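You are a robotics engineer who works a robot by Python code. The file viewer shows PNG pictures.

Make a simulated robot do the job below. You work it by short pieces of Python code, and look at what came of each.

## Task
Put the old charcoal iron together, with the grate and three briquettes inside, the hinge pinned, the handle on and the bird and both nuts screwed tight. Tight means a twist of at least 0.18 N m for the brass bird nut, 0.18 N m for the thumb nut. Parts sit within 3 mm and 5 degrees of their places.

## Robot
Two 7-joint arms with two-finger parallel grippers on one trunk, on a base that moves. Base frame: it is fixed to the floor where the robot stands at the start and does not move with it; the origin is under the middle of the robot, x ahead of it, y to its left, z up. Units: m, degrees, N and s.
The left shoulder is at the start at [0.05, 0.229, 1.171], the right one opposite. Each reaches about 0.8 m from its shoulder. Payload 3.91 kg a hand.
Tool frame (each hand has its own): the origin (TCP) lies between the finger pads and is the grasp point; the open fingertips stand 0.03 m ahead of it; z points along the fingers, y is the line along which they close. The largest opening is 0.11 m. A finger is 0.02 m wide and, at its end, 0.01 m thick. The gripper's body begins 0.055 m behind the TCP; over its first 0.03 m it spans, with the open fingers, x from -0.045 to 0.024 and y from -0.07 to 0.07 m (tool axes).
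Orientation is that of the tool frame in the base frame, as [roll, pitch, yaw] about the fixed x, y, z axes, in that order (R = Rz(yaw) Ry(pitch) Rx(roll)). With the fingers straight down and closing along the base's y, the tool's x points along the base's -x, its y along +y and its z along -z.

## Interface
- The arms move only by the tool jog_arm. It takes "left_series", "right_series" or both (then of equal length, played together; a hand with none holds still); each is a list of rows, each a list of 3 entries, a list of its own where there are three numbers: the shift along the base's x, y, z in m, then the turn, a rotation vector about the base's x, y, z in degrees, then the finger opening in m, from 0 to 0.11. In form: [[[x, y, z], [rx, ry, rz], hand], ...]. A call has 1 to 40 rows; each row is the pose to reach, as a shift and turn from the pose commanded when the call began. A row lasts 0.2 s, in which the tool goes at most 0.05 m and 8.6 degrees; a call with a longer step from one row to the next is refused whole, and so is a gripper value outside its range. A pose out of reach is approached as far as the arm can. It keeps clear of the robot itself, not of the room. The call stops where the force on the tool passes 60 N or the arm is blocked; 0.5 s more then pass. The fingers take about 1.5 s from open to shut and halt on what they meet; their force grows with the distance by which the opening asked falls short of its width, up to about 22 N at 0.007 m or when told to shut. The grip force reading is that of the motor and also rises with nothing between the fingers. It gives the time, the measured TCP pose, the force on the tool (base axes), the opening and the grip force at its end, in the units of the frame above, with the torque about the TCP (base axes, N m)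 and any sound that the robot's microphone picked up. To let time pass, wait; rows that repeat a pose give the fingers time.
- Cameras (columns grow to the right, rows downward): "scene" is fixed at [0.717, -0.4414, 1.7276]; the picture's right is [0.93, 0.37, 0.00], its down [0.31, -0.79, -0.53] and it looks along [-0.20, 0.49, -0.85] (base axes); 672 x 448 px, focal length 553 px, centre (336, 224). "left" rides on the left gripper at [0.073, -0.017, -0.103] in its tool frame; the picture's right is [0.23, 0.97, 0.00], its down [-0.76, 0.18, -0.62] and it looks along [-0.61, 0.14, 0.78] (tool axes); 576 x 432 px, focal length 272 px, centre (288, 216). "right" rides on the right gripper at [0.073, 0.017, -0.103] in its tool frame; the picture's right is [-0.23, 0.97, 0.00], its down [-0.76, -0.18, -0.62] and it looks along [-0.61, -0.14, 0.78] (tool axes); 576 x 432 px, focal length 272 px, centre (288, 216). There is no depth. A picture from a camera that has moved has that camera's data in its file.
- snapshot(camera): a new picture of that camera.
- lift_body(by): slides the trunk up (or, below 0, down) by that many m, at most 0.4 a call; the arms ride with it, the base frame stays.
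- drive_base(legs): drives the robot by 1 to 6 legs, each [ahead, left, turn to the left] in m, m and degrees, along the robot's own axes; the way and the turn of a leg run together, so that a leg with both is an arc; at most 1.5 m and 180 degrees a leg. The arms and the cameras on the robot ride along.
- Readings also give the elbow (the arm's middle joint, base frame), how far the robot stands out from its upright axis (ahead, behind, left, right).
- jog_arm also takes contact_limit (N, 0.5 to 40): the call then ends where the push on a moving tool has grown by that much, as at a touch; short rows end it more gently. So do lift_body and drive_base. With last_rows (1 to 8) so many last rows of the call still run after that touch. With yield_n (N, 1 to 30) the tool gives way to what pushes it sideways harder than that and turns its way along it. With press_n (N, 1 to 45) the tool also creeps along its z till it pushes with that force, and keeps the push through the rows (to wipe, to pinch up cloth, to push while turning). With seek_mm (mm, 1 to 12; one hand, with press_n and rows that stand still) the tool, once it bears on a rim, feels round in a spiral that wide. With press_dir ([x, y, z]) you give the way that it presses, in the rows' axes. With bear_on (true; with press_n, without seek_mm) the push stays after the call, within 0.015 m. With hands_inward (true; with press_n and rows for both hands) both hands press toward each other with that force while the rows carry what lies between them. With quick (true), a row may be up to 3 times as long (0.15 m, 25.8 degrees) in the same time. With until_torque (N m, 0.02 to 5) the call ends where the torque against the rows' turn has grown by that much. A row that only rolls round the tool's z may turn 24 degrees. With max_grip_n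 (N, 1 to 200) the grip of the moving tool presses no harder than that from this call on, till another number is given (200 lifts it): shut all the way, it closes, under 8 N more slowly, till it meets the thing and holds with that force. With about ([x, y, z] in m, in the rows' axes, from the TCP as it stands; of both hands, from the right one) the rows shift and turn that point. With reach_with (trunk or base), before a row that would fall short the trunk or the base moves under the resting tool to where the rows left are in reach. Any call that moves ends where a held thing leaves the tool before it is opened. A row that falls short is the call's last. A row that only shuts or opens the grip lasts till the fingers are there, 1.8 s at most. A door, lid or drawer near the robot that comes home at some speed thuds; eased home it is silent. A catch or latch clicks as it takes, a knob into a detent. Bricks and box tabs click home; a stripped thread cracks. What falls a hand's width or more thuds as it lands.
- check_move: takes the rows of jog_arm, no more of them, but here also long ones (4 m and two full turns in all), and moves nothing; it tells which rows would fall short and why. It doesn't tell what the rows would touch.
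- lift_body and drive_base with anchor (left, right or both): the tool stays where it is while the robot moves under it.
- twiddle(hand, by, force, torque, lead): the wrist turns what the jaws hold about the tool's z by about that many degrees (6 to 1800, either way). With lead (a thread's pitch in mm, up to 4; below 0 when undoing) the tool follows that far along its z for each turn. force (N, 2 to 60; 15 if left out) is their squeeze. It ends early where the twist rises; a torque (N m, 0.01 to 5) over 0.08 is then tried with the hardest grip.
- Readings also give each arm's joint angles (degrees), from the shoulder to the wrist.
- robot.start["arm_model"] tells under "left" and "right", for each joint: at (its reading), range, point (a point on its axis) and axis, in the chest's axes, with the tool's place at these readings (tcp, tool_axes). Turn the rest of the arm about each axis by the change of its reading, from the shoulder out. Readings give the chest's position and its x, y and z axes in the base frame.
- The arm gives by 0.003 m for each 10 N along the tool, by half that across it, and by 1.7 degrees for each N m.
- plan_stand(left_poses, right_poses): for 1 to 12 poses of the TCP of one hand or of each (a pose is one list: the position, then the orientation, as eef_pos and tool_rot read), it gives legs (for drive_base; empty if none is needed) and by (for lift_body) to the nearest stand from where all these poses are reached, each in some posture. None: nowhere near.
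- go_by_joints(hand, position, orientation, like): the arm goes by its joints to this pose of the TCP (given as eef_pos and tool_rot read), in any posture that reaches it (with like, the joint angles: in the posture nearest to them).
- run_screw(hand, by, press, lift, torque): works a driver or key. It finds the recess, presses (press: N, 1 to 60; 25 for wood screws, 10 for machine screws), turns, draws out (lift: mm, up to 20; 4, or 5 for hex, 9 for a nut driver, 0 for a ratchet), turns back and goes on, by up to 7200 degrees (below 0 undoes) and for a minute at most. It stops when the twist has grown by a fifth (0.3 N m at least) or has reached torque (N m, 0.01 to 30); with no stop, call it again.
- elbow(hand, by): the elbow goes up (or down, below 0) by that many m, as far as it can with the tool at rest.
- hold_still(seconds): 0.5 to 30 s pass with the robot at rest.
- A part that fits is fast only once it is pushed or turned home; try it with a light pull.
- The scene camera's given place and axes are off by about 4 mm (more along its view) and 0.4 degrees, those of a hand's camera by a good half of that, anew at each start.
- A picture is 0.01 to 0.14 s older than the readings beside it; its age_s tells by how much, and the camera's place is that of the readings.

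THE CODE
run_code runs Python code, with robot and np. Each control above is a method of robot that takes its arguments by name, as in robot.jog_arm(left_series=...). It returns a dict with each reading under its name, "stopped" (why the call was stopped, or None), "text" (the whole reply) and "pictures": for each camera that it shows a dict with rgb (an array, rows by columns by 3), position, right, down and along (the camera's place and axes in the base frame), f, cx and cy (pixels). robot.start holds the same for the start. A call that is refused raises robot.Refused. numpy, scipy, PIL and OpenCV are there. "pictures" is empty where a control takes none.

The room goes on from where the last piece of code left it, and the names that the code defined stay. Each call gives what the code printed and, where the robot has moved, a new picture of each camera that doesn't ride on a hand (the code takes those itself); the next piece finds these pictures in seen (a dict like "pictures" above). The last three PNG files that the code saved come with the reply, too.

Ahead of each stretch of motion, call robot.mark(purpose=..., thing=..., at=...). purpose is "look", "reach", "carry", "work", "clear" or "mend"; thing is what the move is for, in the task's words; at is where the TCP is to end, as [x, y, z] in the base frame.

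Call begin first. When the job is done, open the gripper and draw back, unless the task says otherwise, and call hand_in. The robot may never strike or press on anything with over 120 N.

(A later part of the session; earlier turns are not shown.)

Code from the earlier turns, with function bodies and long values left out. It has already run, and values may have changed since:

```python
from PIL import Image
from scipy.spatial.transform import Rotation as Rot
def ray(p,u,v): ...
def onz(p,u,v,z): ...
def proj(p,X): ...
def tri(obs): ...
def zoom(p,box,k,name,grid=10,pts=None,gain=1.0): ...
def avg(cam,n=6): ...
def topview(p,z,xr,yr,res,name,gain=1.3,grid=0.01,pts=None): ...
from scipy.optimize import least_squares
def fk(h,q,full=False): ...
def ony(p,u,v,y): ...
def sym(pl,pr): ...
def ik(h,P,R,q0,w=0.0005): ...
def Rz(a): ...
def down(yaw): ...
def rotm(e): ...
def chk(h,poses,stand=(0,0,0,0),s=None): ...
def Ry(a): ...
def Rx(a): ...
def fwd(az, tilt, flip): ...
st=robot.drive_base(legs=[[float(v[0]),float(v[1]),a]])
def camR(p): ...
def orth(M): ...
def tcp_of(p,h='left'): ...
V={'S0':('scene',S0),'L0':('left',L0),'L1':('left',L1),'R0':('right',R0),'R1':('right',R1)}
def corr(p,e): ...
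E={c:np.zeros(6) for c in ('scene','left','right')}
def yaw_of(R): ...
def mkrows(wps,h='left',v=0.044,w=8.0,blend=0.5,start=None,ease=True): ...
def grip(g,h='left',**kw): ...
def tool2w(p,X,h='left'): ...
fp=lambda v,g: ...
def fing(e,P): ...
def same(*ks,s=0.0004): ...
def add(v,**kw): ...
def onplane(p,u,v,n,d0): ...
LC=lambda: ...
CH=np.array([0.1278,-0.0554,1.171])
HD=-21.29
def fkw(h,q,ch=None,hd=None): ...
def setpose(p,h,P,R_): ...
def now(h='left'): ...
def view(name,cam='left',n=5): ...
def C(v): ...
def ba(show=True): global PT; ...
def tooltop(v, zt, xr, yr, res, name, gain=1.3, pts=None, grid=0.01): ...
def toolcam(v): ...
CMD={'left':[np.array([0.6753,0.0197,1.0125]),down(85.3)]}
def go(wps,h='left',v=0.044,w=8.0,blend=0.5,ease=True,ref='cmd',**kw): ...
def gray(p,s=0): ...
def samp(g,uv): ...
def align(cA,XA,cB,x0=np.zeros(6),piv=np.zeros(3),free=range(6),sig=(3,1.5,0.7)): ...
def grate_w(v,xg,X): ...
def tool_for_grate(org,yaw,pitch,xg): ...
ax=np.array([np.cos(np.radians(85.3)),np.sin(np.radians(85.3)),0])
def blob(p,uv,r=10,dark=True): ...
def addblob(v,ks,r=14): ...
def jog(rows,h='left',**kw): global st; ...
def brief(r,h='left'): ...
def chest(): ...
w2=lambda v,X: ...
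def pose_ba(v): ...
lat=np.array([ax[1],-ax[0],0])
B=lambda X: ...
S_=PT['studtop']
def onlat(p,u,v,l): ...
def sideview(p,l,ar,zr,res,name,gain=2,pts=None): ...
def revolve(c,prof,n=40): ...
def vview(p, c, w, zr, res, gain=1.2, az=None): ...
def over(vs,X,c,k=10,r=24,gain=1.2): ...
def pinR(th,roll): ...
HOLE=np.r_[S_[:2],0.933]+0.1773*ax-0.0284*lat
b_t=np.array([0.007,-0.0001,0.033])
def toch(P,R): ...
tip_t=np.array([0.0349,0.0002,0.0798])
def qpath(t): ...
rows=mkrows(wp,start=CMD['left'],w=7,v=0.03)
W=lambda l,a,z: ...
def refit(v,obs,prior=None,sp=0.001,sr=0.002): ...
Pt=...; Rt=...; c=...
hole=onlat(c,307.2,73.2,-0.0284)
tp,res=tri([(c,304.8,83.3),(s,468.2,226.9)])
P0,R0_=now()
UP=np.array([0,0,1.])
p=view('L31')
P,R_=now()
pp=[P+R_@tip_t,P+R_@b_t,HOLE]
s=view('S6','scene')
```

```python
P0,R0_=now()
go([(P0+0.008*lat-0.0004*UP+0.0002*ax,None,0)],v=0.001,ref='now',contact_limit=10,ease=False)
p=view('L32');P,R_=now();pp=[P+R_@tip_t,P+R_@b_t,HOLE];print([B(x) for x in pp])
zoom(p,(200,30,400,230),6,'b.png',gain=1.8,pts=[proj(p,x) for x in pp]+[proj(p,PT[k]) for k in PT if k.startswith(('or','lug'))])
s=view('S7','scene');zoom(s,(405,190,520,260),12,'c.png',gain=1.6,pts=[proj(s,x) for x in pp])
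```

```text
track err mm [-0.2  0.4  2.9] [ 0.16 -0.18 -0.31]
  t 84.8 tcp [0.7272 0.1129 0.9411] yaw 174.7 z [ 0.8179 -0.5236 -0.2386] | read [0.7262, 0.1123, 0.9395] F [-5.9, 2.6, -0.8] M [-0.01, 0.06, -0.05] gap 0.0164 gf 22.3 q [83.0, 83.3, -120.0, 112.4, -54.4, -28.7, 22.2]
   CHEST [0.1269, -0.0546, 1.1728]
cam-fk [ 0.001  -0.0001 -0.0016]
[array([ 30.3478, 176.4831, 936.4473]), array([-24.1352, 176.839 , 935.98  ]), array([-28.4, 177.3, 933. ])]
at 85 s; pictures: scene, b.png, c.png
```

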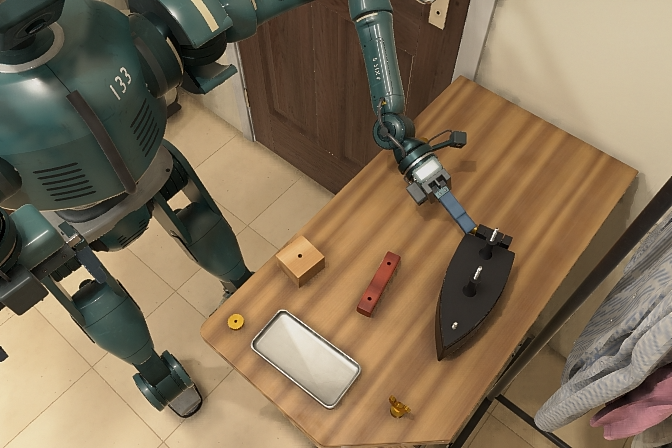

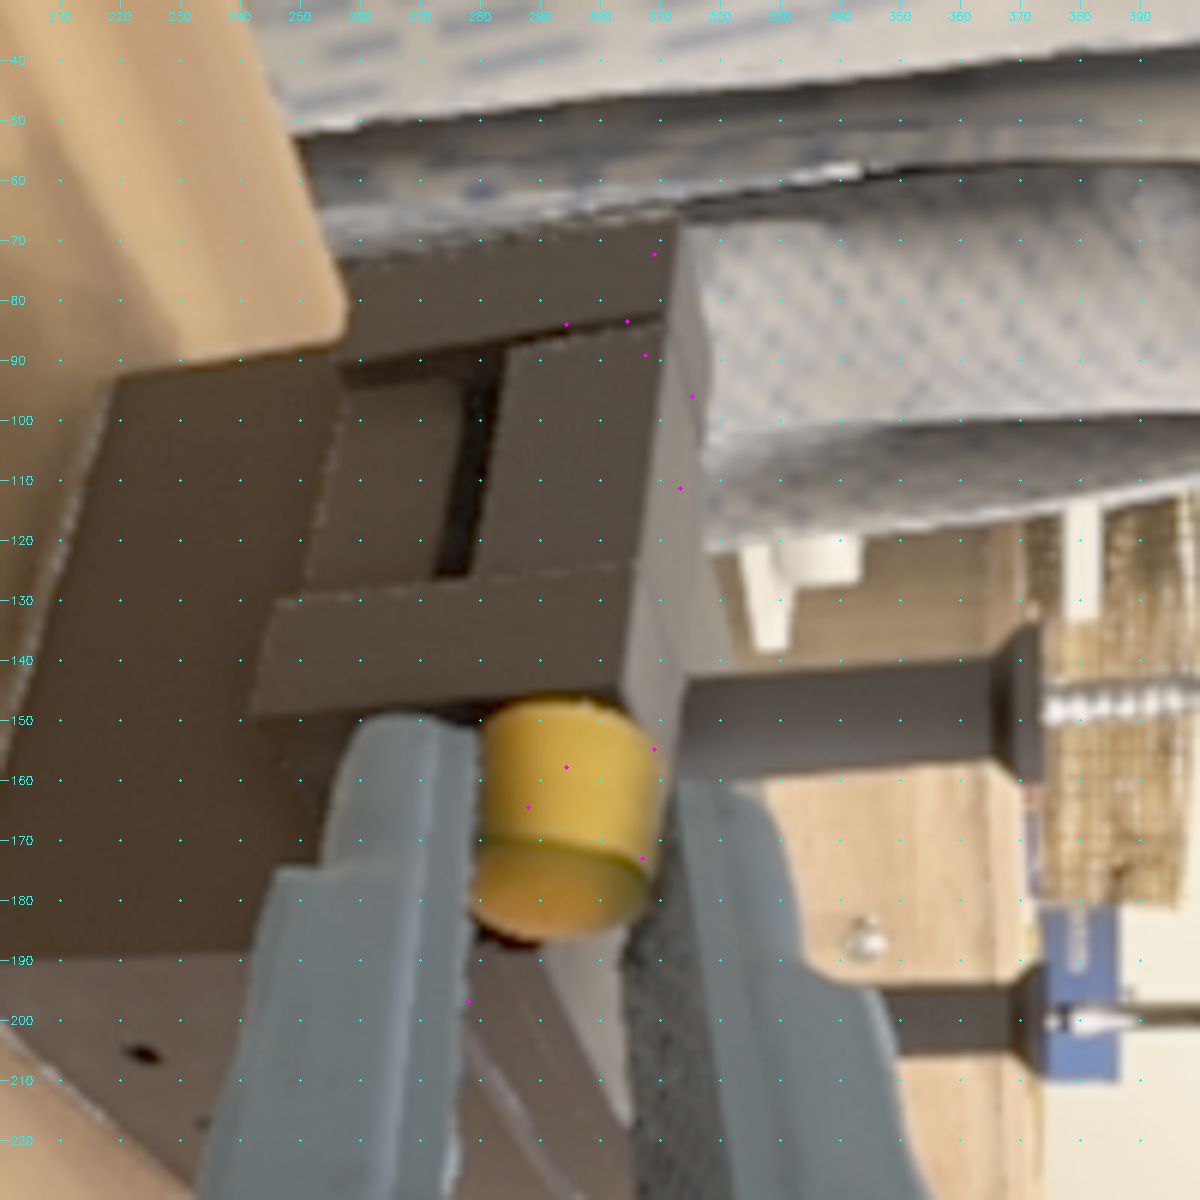

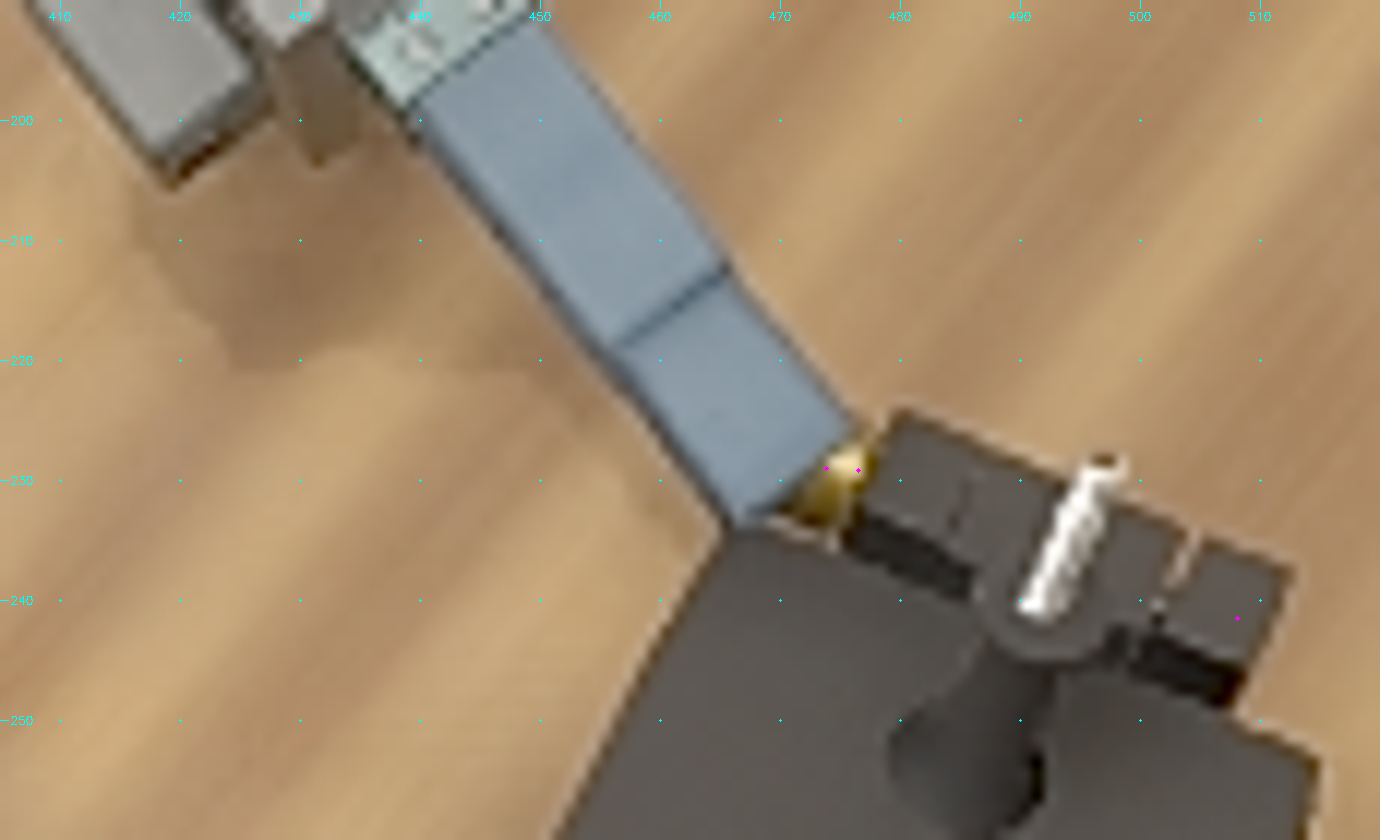

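```python
robot.mark(purpose='work',thing='hinge pin',at=(now()[0]-0.002*lat).tolist())
rows=[[(-k*0.001*lat).tolist(),[0,0,0],0] for k in (1,2,3,4,4,4,4)]
jog(rows)
p=view('L33');P,R_=now();pp=[P+R_@tip_t,P+R_@b_t,HOLE];print([B(x) for x in pp])
ims=[]
for v in ('L31','L32','L33'):
    zoom(C(v),(260,110,330,195),8,'tmp.jpg',gain=1.8);ims.append(np.array(Image.open('tmp.jpg')))
Image.fromarray(np.hstack(ims)).save('b.png')
s=view('S8','scene');zoom(s,(405,190,520,260),12,'c.png',gain=1.6,pts=[proj(s,x) for x in pp])
```

```text
track err mm [2.6 0.1 3.1] [ 0.19 -0.27 -0.01]
  t 86.2 tcp [0.726  0.113  0.9413] yaw 174.8 z [ 0.8211 -0.519  -0.2377] | read [0.7261, 0.1122, 0.9387] F [2.2, 2.1, -1.6] M [0.01, 0.05, 0.03] gap 0.0164 gf 22.4 q [82.9, 83.4, -120.0, 112.8, -53.7, -29.2, 21.4]
   CHEST [0.1276, -0.0546, 1.1728]
cam-fk [ 0.0004 -0.0003 -0.0019]
[array([ 29.1884, 176.9141, 936.7506]), array([-25.2949, 176.9776, 936.2043]), array([-28.4, 177.3, 933. ])]
at 86 s; pictures: scene, b.png, c.png
```

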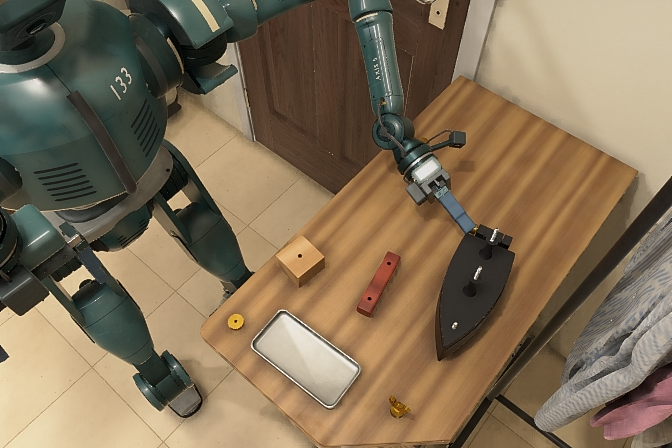

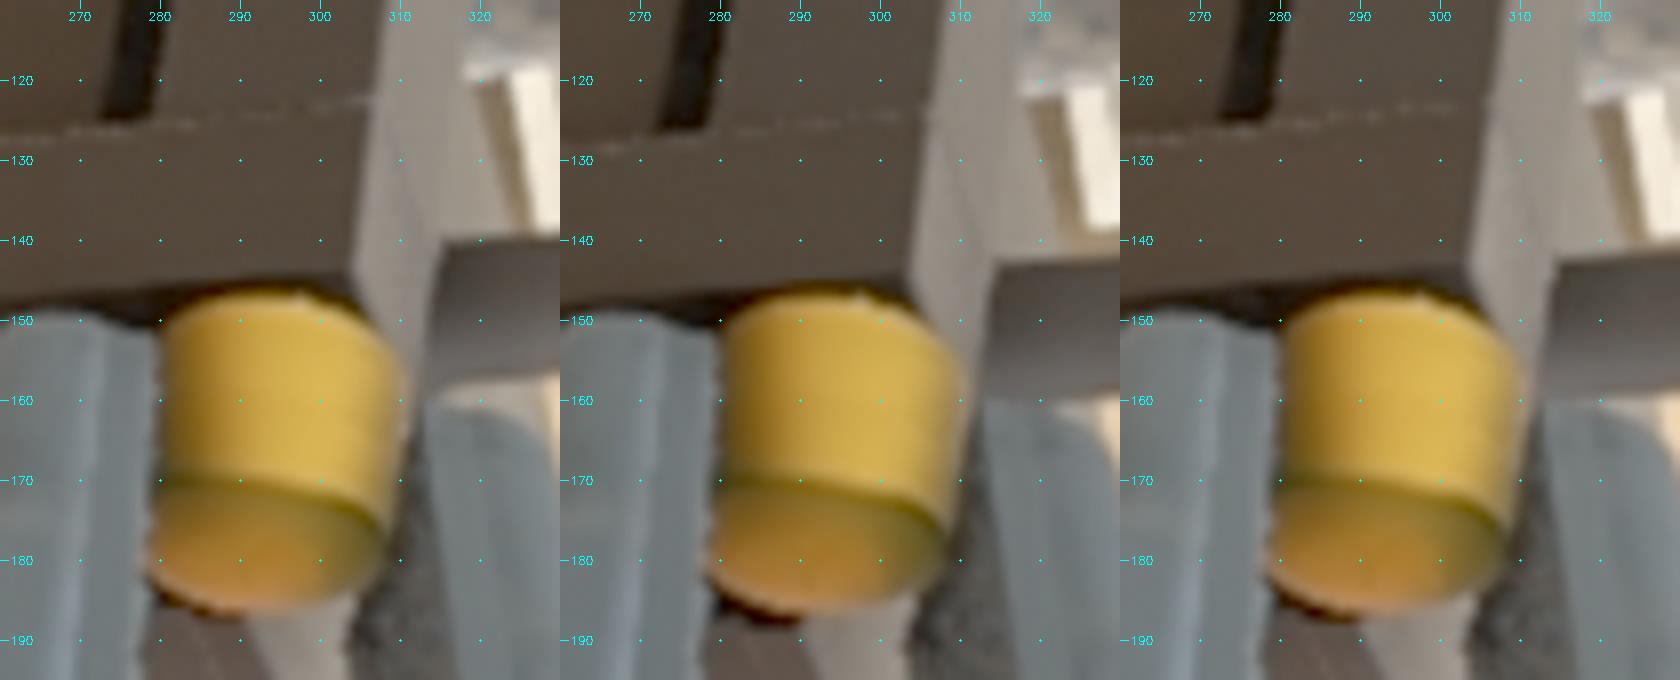

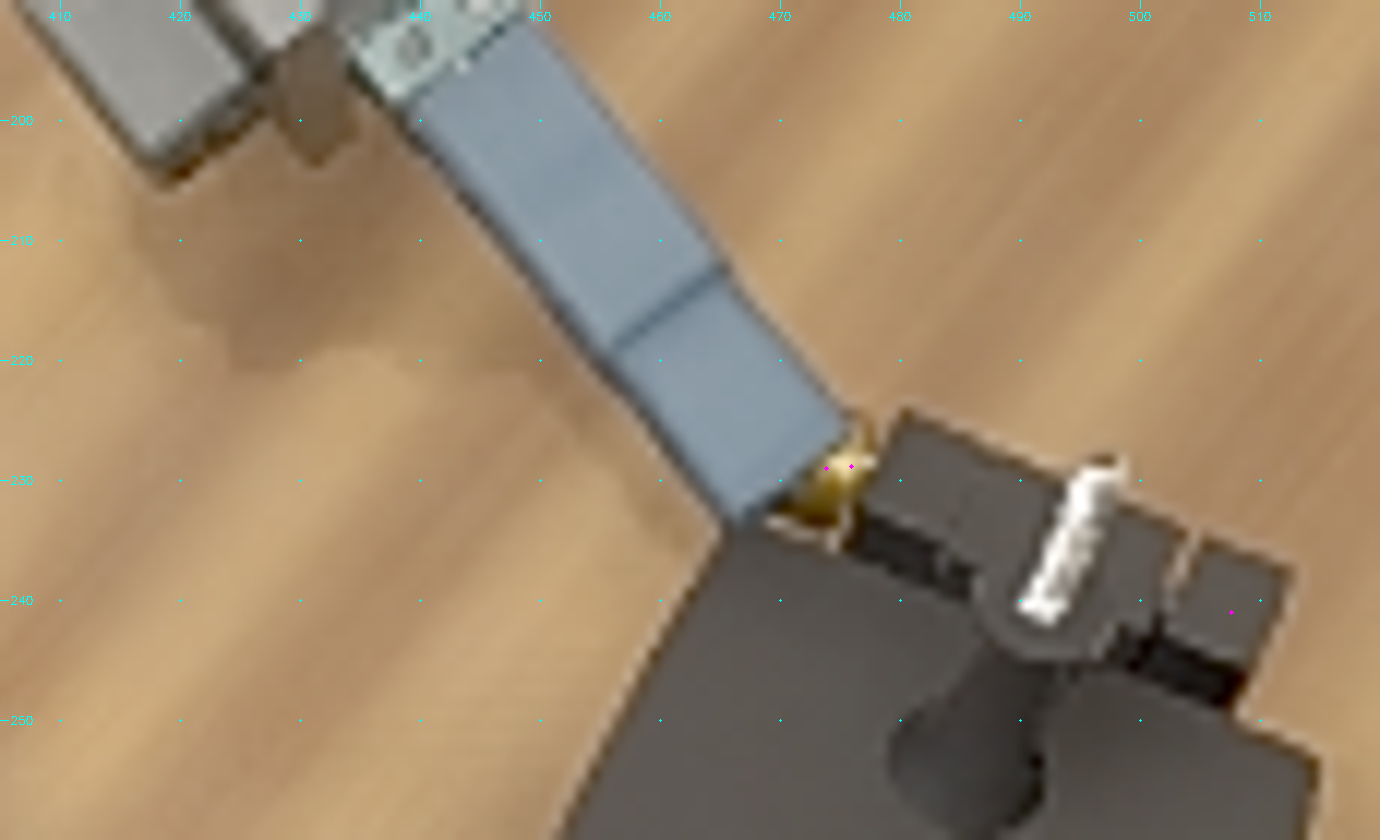

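```python
d=0.0004*ax-0.0003*UP
rows=[[(d-k*0.001*lat).tolist(),[0,0,-0.5],0] for k in (0.7,1.5,1.5,1.5,1.5,1.5)]
jog(rows,about=(now()[1]@b_t).tolist())
p=view('L34');P,R_=now();pp=[P+R_@tip_t,P+R_@b_t,HOLE];print([B(x) for x in pp])
ims=[]
for v in ('L32','L33','L34'):
    zoom(C(v),(260,110,330,195),8,'tmp.jpg',gain=1.8);ims.append(np.array(Image.open('tmp.jpg')))
Image.fromarray(np.hstack(ims)).save('b.png')
s=view('S9','scene');zoom(s,(405,190,520,260),12,'c.png',gain=1.6)
```

```text
track err mm [0. 0. 0.] [0. 0. 0.]
  t 87.5 tcp [0.7233 0.1135 0.9414] yaw 174.4 z [ 0.8166 -0.5261 -0.2373] | read [0.7234, 0.1136, 0.9393] F [0.1, 0.6, -0.5] M [-0.01, 0.01, 0.0] gap 0.0164 gf 21.9 q [82.7, 83.9, -119.9, 113.1, -54.9, -28.8, 22.2]
   CHEST [0.1273, -0.0548, 1.1728]
cam-fk [-0.0002  0.     -0.0015]
[array([ 26.297 , 176.4596, 936.8292]), array([-28.1841, 176.9776, 936.2989]), array([-28.4, 177.3, 933. ])]
at 88 s; pictures: scene, b.png, c.png
```

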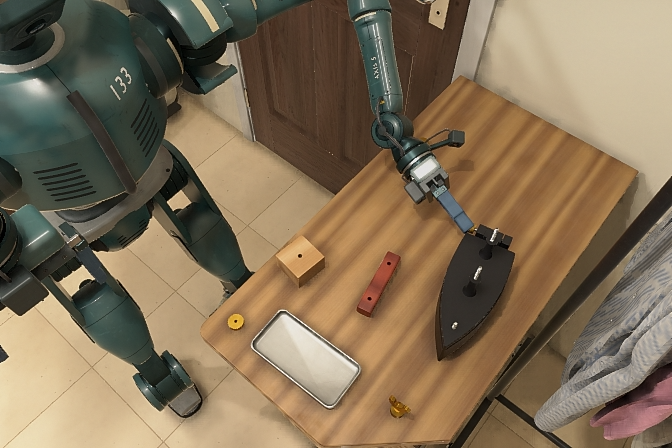

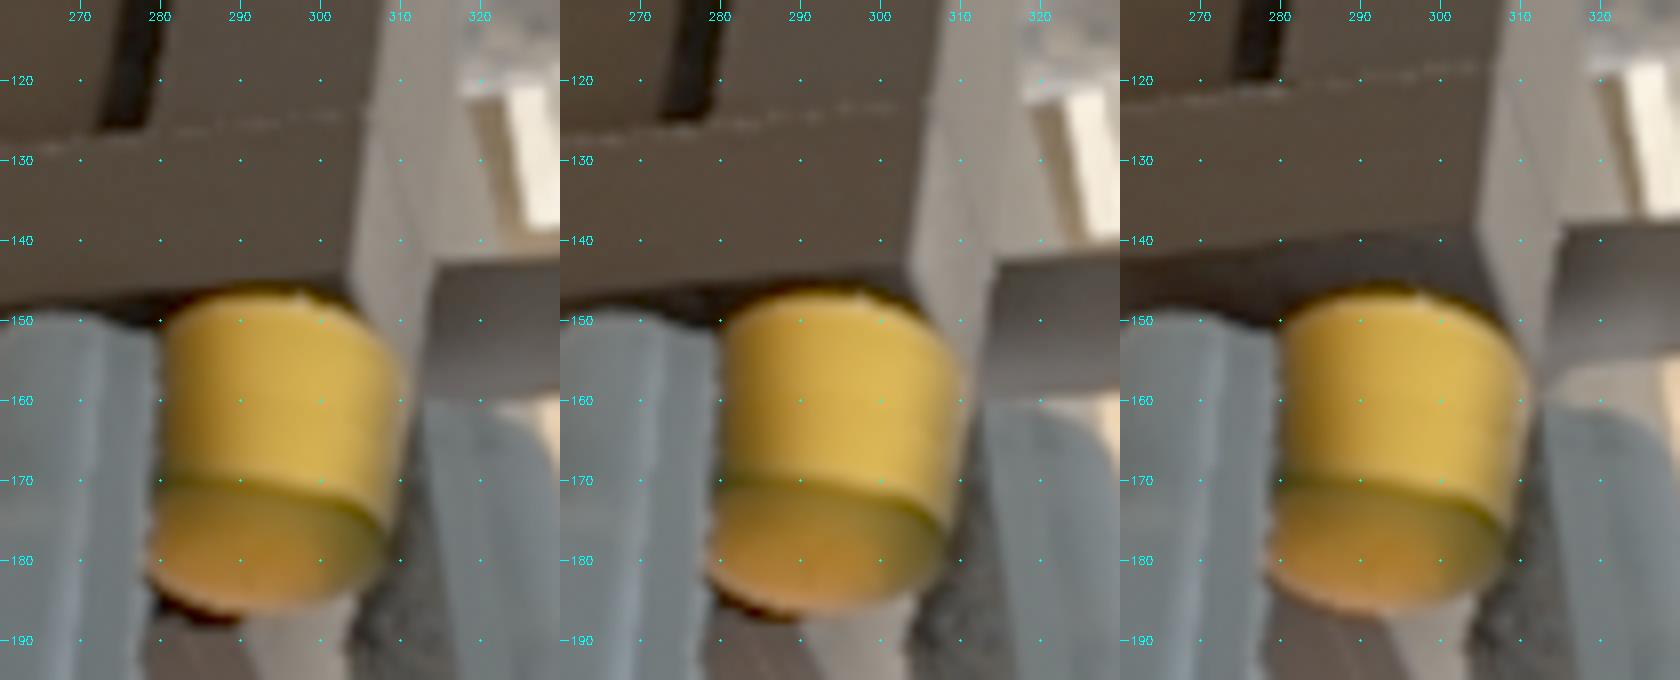

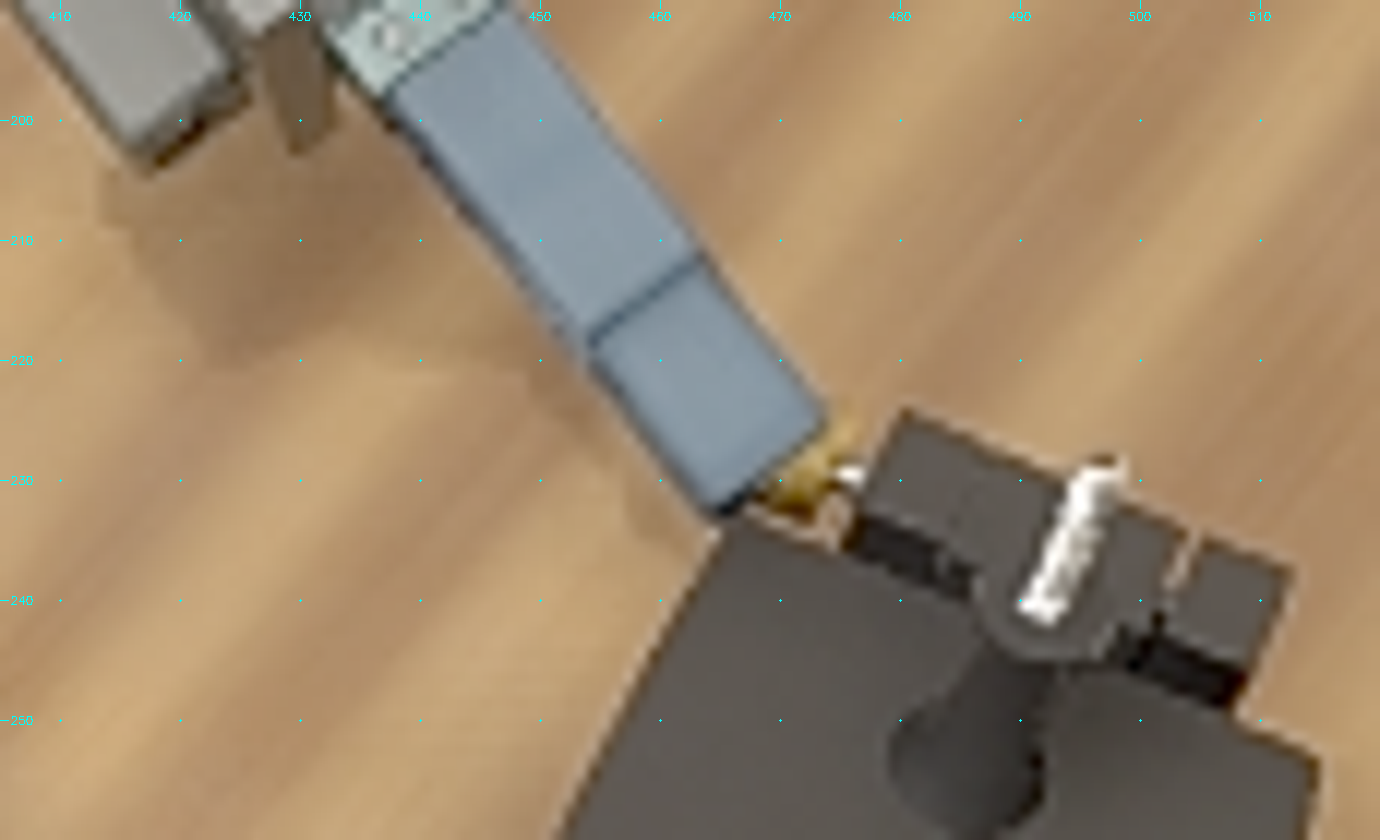

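```python
l2=Rz(-1.5)@lat
robot.mark(purpose='work',thing='hinge pin',at=(now()[0]+0.004*l2).tolist())
jog([[(k*0.001*l2).tolist(),[0,0,0],0] for k in (1.5,3,4.2,5.0,5.0)])
p=view('L35');P,R_=now();print([B(x) for x in [P+R_@tip_t,P+R_@b_t]])
ims=[]
for v in ('L32','L34','L35'):
    zoom(C(v),(260,110,330,195),8,'tmp.jpg',gain=1.8);ims.append(np.array(Image.open('tmp.jpg')))
Image.fromarray(np.hstack(ims)).save('b.png')
s=view('S10','scene',8)
topview(s,0.9413,(0.72,0.84),(0.06,0.13),0.0001,'a.png',gain=1.7,pts=[PT[k] for k in PT if k.startswith('lug')])
topview(s,0.9302,(0.72,0.84),(-0.125,0.11),0.00015,'c.png',gain=1.7)
```

```text
track err mm [-1.7 -0.3 -0.5] [ 0.    0.15 -0.1 ]
  t 88.9 tcp [0.7265 0.1127 0.9408] yaw 174.6 z [ 0.815  -0.5276 -0.2395] | read [0.7285, 0.1134, 0.9399] F [0.1, 0.6, -0.3] M [0.02, 0.06, -0.04] gap 0.0164 gf 21.9 q [82.7, 83.4, -119.7, 112.4, -54.9, -28.4, 22.6]
   CHEST [0.1273, -0.0548, 1.1728]
cam-fk [ 0.0008  0.0015 -0.0015]
[array([ 29.6057, 175.7454, 936.071 ]), array([-24.8756, 176.3616, 935.6829])]
at 89 s; pictures: scene, b.png, a.png, c.png
```

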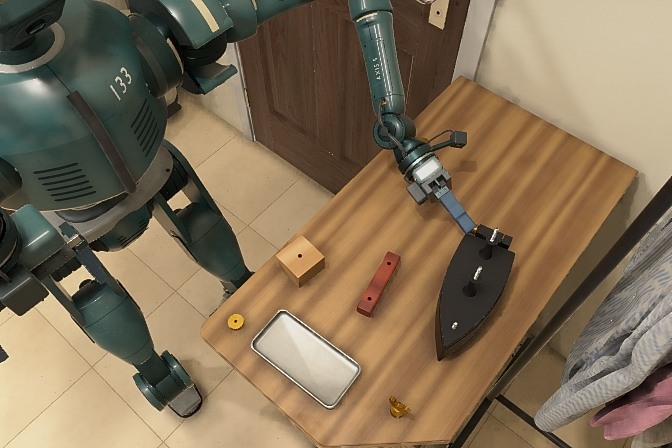

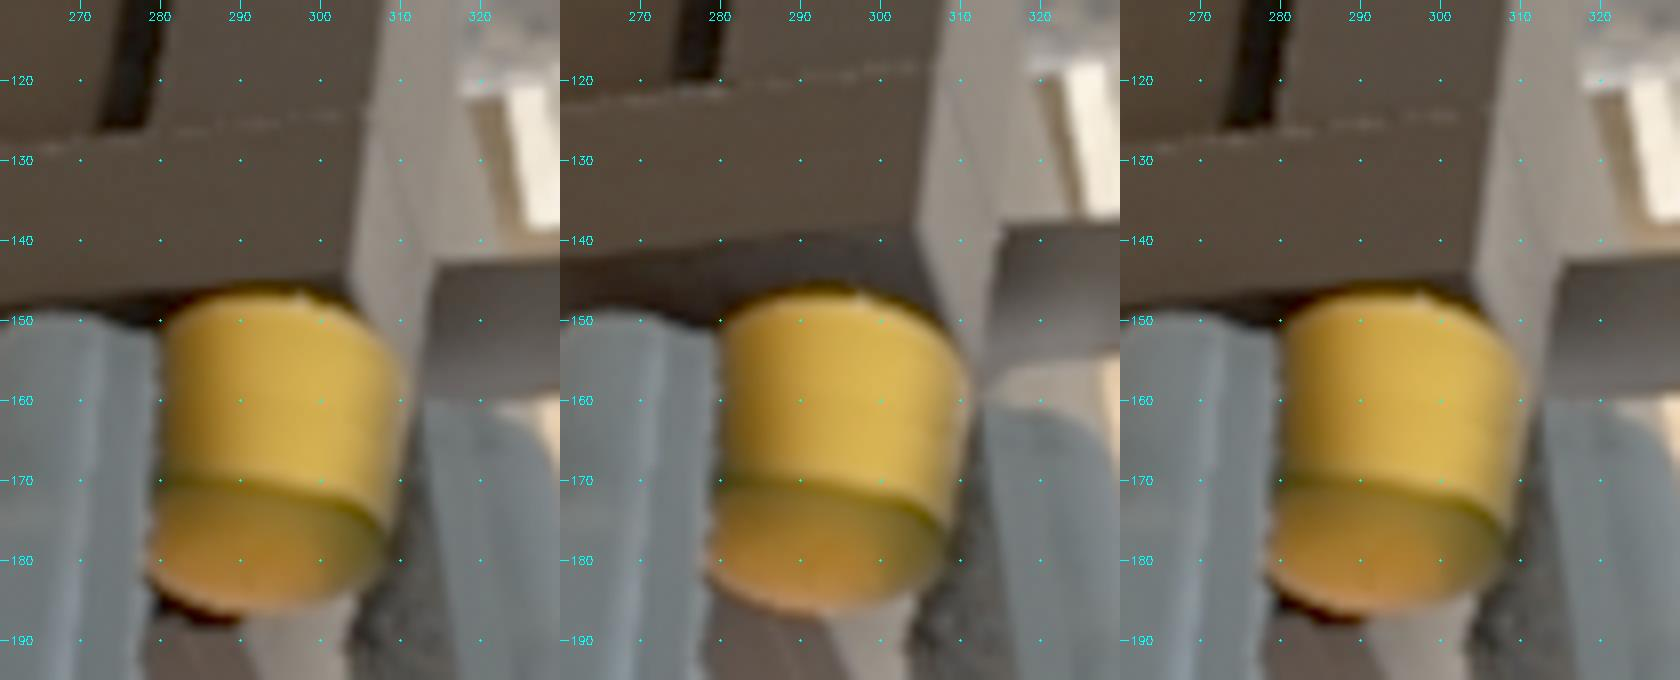

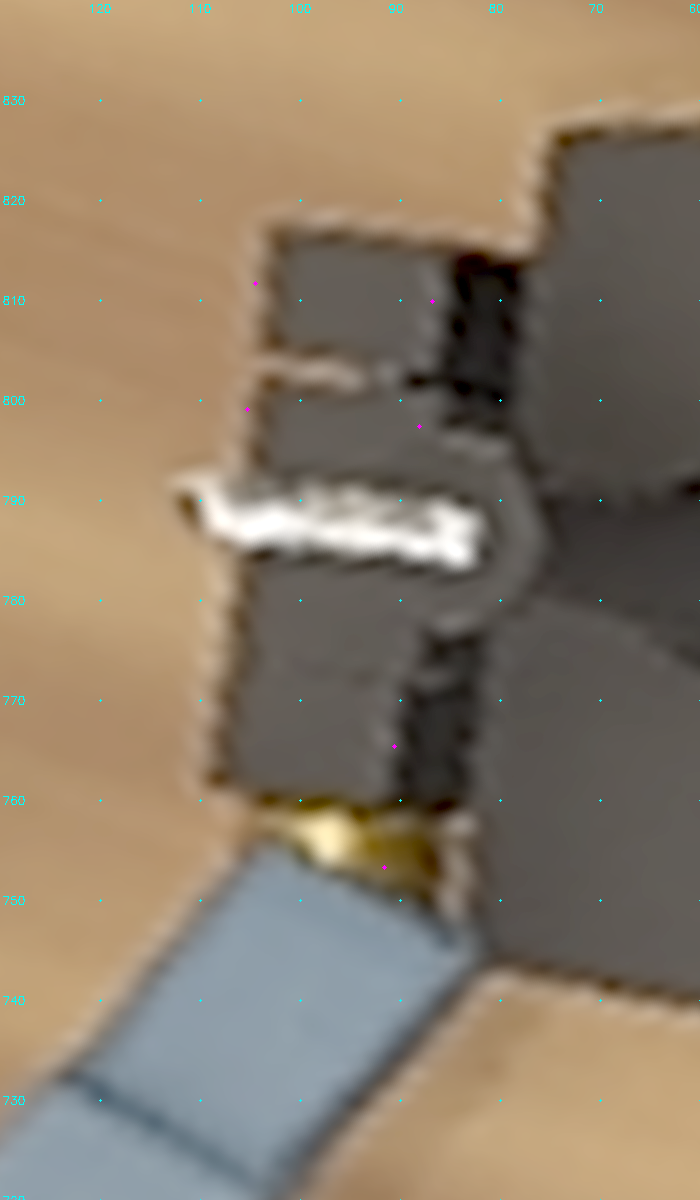

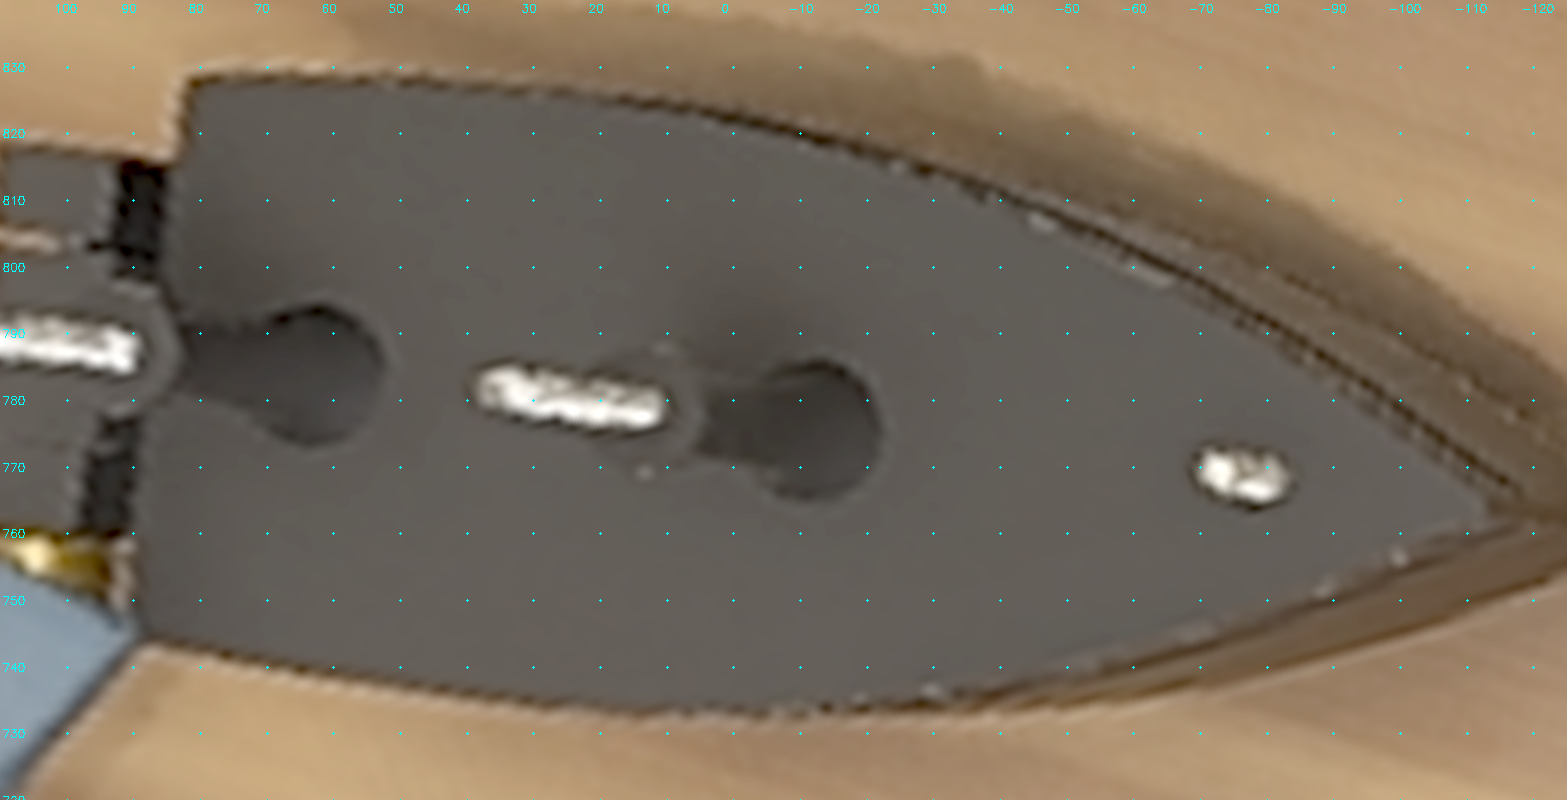

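```python
ax=Rz(83.65)[:,0];lat=np.array([ax[1],-ax[0],0]);S_=np.array([0.7681,-0.0775,0.9417])
PIN=W(-8.35,181,955.5);print(PIN)
P,R_=now();q0=np.array(st['left_joint angles'])
qa=ik('left',*toch(P-0.03*R_[:,2]+0.008*UP,R_),q0)[0]
qb=ik('left',*toch(PIN+[-0.01,0.012,0.055],down(83.65)),np.array([97,52,-105,70,-80,86,-58.]))[0];print(qa,qb)
def hand_pts(g):
    a=[[x,s*(g/2+y),z] for x in(-.01,.01) for s in(-1,1) for y in(0,.015) for z in np.arange(-.055,.031,.005)]
    a+=[[x,y,z] for x in np.linspace(-.045,.024,8) for y in np.linspace(-.07,.07,15) for z in(-.055,-.07,-.085)]
    a+=[[.073+x,-.017+y,-.103+z] for x in(-.025,0,.025) for y in(-.02,0,.02) for z in(-.025,0,.015)]
    return np.array(a)
def clear(P,R,g):
    X=P+hand_pts(g)@R.T;out=[]
    for c in ([0.7838,0.0628],[0.7755,-0.0115]):
        out.append(np.hypot(np.linalg.norm(X[:,:2]-c,axis=1),np.maximum(X[:,2]-1.009,0)).min())
    l=(X-S_)@lat;a=(X-S_)@ax
    box=np.sqrt(np.maximum(abs(l)-0.047,0)**2+np.maximum(abs(a-0.076)-0.111,0)**2+np.maximum(X[:,2]-0.943,0)**2).min()
    return np.round([*out,box,X[:,2].min()],3)
def qpath(t):
    q=qa+(qb-qa)*t;q[0]+=6*np.sin(np.pi*t);return q
wp=[]
for t in np.linspace(0,1,11):
    Pp,Rr=fkw('left',qpath(t),chest());g=0.032+0.06*t;wp.append((Pp,Rr,g));print(round(t,1),Pp,Rr[:,2],clear(Pp,Rr,g))
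wp.append((PIN+[0,0,0.03],down(83.65),0.092));print(clear(*wp[-1]),clear(PIN,down(83.65),0.092))
rows=mkrows(wp,start=CMD['left'],w=7.5,v=0.03);print(len(rows),robot.check_move(left_series=rows)['text'])
```

```text
[0.7798 0.1033 0.9555]
[  83.3407   90.3897 -118.9918  118.0808  -55.1049  -25.9691   20.0257] [ 101.8793   53.819  -104.0061   73.1652  -82.0564   87.8602  -56.7131]
0.0 [0.7021 0.1285 0.956 ] [ 0.815  -0.5276 -0.2395] [0.068 0.117 0.016 0.889]
0.1 [0.7192 0.1018 0.9632] [ 0.7255 -0.6231 -0.2922] [0.043 0.084 0.    0.9  ]
0.2 [0.7338 0.0814 0.9705] [ 0.6344 -0.6812 -0.3655] [0.022 0.058 0.    0.916]
0.3 [0.7464 0.0677 0.977 ] [ 0.5477 -0.7009 -0.457 ] [0.002 0.041 0.    0.936]
0.4 [0.7571 0.0606 0.982 ] [ 0.468  -0.6828 -0.561 ] [0.001 0.034 0.003 0.946]
0.5 [0.7658 0.0599 0.9856] [ 0.3946 -0.629  -0.6698] [0.013 0.034 0.01  0.953]
0.6 [0.7723 0.0648 0.9881] [ 0.3241 -0.543  -0.7747] [0.025 0.041 0.014 0.957]
0.7 [0.776  0.0742 0.9905] [ 0.2522 -0.4298 -0.867 ] [0.033 0.057 0.012 0.954]
0.8 [0.7769 0.0868 0.994 ] [ 0.1752 -0.2962 -0.9389] [0.039 0.079 0.015 0.956]
0.9 [0.7748 0.101  1.0001] [ 0.0912 -0.15   -0.9845] [0.044 0.097 0.023 0.964]
1.0 [0.7698 0.1153 1.0105] [-0. -0. -1.] [0.048 0.094 0.037 0.98 ]
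[0.035 0.067 0.013 0.956] [0.016 0.039 0.    0.926]
24 every row is in reach
at 89 s; pictures: scene
```

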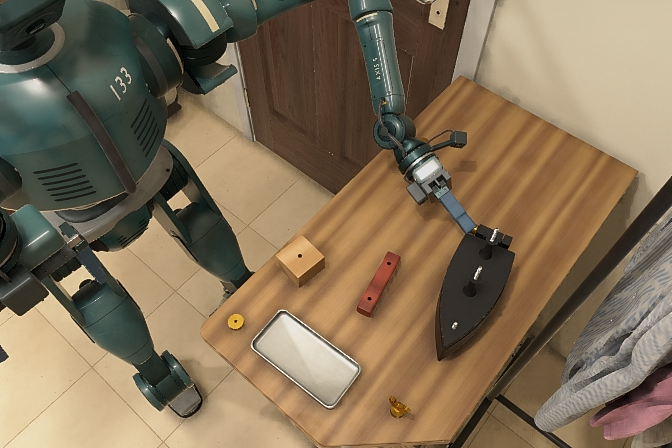

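```python
Pa=fkw('left',qa,chest())[0];Pb=fkw('left',qb,chest())[0]
wp=[]
for t in np.linspace(0,1,11):
    q=qa+(qb-qa)*t;Pd=Pa+(Pb-Pa)*t+np.array([-0.012,0.006,0.018])*np.sin(np.pi*t)
    r=least_squares(lambda y:np.r_[(fkw('left',np.r_[y,q[4:]],chest())[0]-Pd)*1000,0.01*(y-q[:4])],q[:4]);q[:4]=r.x
    Pp,Rr=fkw('left',q,chest());g=0.032+0.06*t;wp.append((Pp,Rr,g));print(round(t,1),Pp,q.round(),clear(Pp,Rr,g),Rz(HD)@fk('left',q,True)[2][3]+CH)
wp.append((PIN+[0,0,0.03],down(83.65),0.092))
rows=mkrows(wp,start=CMD['left'],w=7.5,v=0.03);print(len(rows),robot.check_move(left_series=rows)['text'])
```

```text
0.0 [0.7021 0.1285 0.956 ] [  83.   90. -119.  118.  -55.  -26.   20.] [0.068 0.117 0.016 0.889] [0.3833 0.4236 1.1596]
0.1 [0.7051 0.129  0.967 ] [  86.   93. -117.  117.  -58.  -15.   12.] [0.065 0.114 0.016 0.903] [0.3736 0.4278 1.1618]
0.2 [0.7086 0.1294 0.9775] [  89.   94. -114.  115.  -60.   -3.    5.] [0.064 0.112 0.016 0.921] [0.369  0.4297 1.1629]
0.3 [0.7127 0.1294 0.9869] [  91.   93. -112.  113.  -63.    8.   -3.] [0.064 0.108 0.018 0.941] [0.3705 0.4291 1.1637]
0.4 [0.7178 0.1289 0.9949] [  94.   92. -109.  110.  -66.   20.  -11.] [0.065 0.107 0.026 0.957] [0.3785 0.4259 1.1651]
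0.5 [0.724  0.1279 1.0013] [  97.   89. -107.  106.  -69.   31.  -18.] [0.066 0.108 0.034 0.967] [0.3931 0.4193 1.1681]
0.6 [0.7313 0.1263 1.0058] [ 100.   85. -106.  102.  -71.   42.  -26.] [0.06  0.111 0.041 0.976] [0.4138 0.4083 1.1736]
0.7 [0.7398 0.1241 1.0087] [ 102.   79. -105.   97.  -74.   54.  -34.] [0.054 0.114 0.043 0.974] [0.4395 0.3913 1.1821]
0.8 [0.7492 0.1215 1.0102] [ 103.   72. -105.   91.  -77.   65.  -41.] [0.049 0.119 0.041 0.972] [0.4685 0.3668 1.1927]
0.9 [0.7593 0.1185 1.0106] [ 103.   63. -105.   83.  -79.   76.  -49.] [0.047 0.119 0.04  0.974] [0.4984 0.3334 1.2026]
1.0 [0.7698 0.1153 1.0105] [ 102.   54. -104.   73.  -82.   88.  -57.] [0.048 0.094 0.037 0.98 ] [0.5263 0.2913 1.2072]
24 every row is in reach
at 89 s; pictures: scene
```

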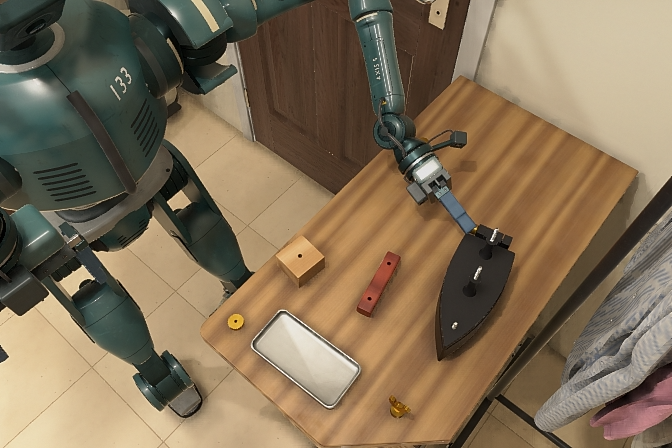

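```python
robot.mark(purpose='clear',thing='hinge pin',at=Pa.tolist())
grip(0.03)
CMD['left'][0]=CMD['left'][0]+[0,0,-0.002]
robot.mark(purpose='reach',thing='hinge pin',at=PIN.tolist())
go(wp,w=7.5,v=0.03)
p=view('L36')
def knobpts(gap): 
    t=np.linspace(0,2*np.pi,24,endpoint=False)
    return [W(l,177+8.8*np.cos(a),933.4+8.8*np.sin(a)) for l in(-28.4-gap,-28.4-gap-12.5) for a in t]
lugs=lambda:[W(l,a,941.3) for l in(-28.4,-16.2,16.1,28.7) for a in(167.3,185)]
zoom(p,(0,0,576,290),3,'a.png',grid=20,gain=1.7)
zoom(p,(190,100,400,230),8,'b.png',gain=1.8,pts=[proj(p,x) for x in knobpts(1.5)+lugs()])
```

```text
track err mm [-0.9  0.9 -0.1] [0.05 0.1  0.01]
  t 89.5 tcp [0.7273 0.1138 0.9412] yaw 174.6 z [ 0.8163 -0.5258 -0.2392] | read [0.7287, 0.1135, 0.9401] F [-0.3, 0.8, -0.3] M [0.01, 0.03, 0.06] gap 0.0296 gf 0.1 q [82.7, 83.5, -119.6, 112.3, -54.9, -28.3, 22.6]
   CHEST [0.1273, -0.0548, 1.1728]
track err mm [ 0.4 -0.4  1.5] [0.31 0.13 0.1 ]
  t 94.5 tcp [0.7802 0.1029 0.987 ] yaw 83.8 z [-0.0022  0.0053 -1.    ] | read [0.78, 0.1023, 0.986] F [-0.5, 0.3, 0.8] M [0.01, 0.0, 0.01] gap 0.0908 gf 0.1 q [98.9, 50.5, -104.4, 69.3, -82.2, 85.3, -57.2]
cam-fk [ 0.0003 -0.0018 -0.0013]
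at 95 s; pictures: scene, a.png, b.png
```

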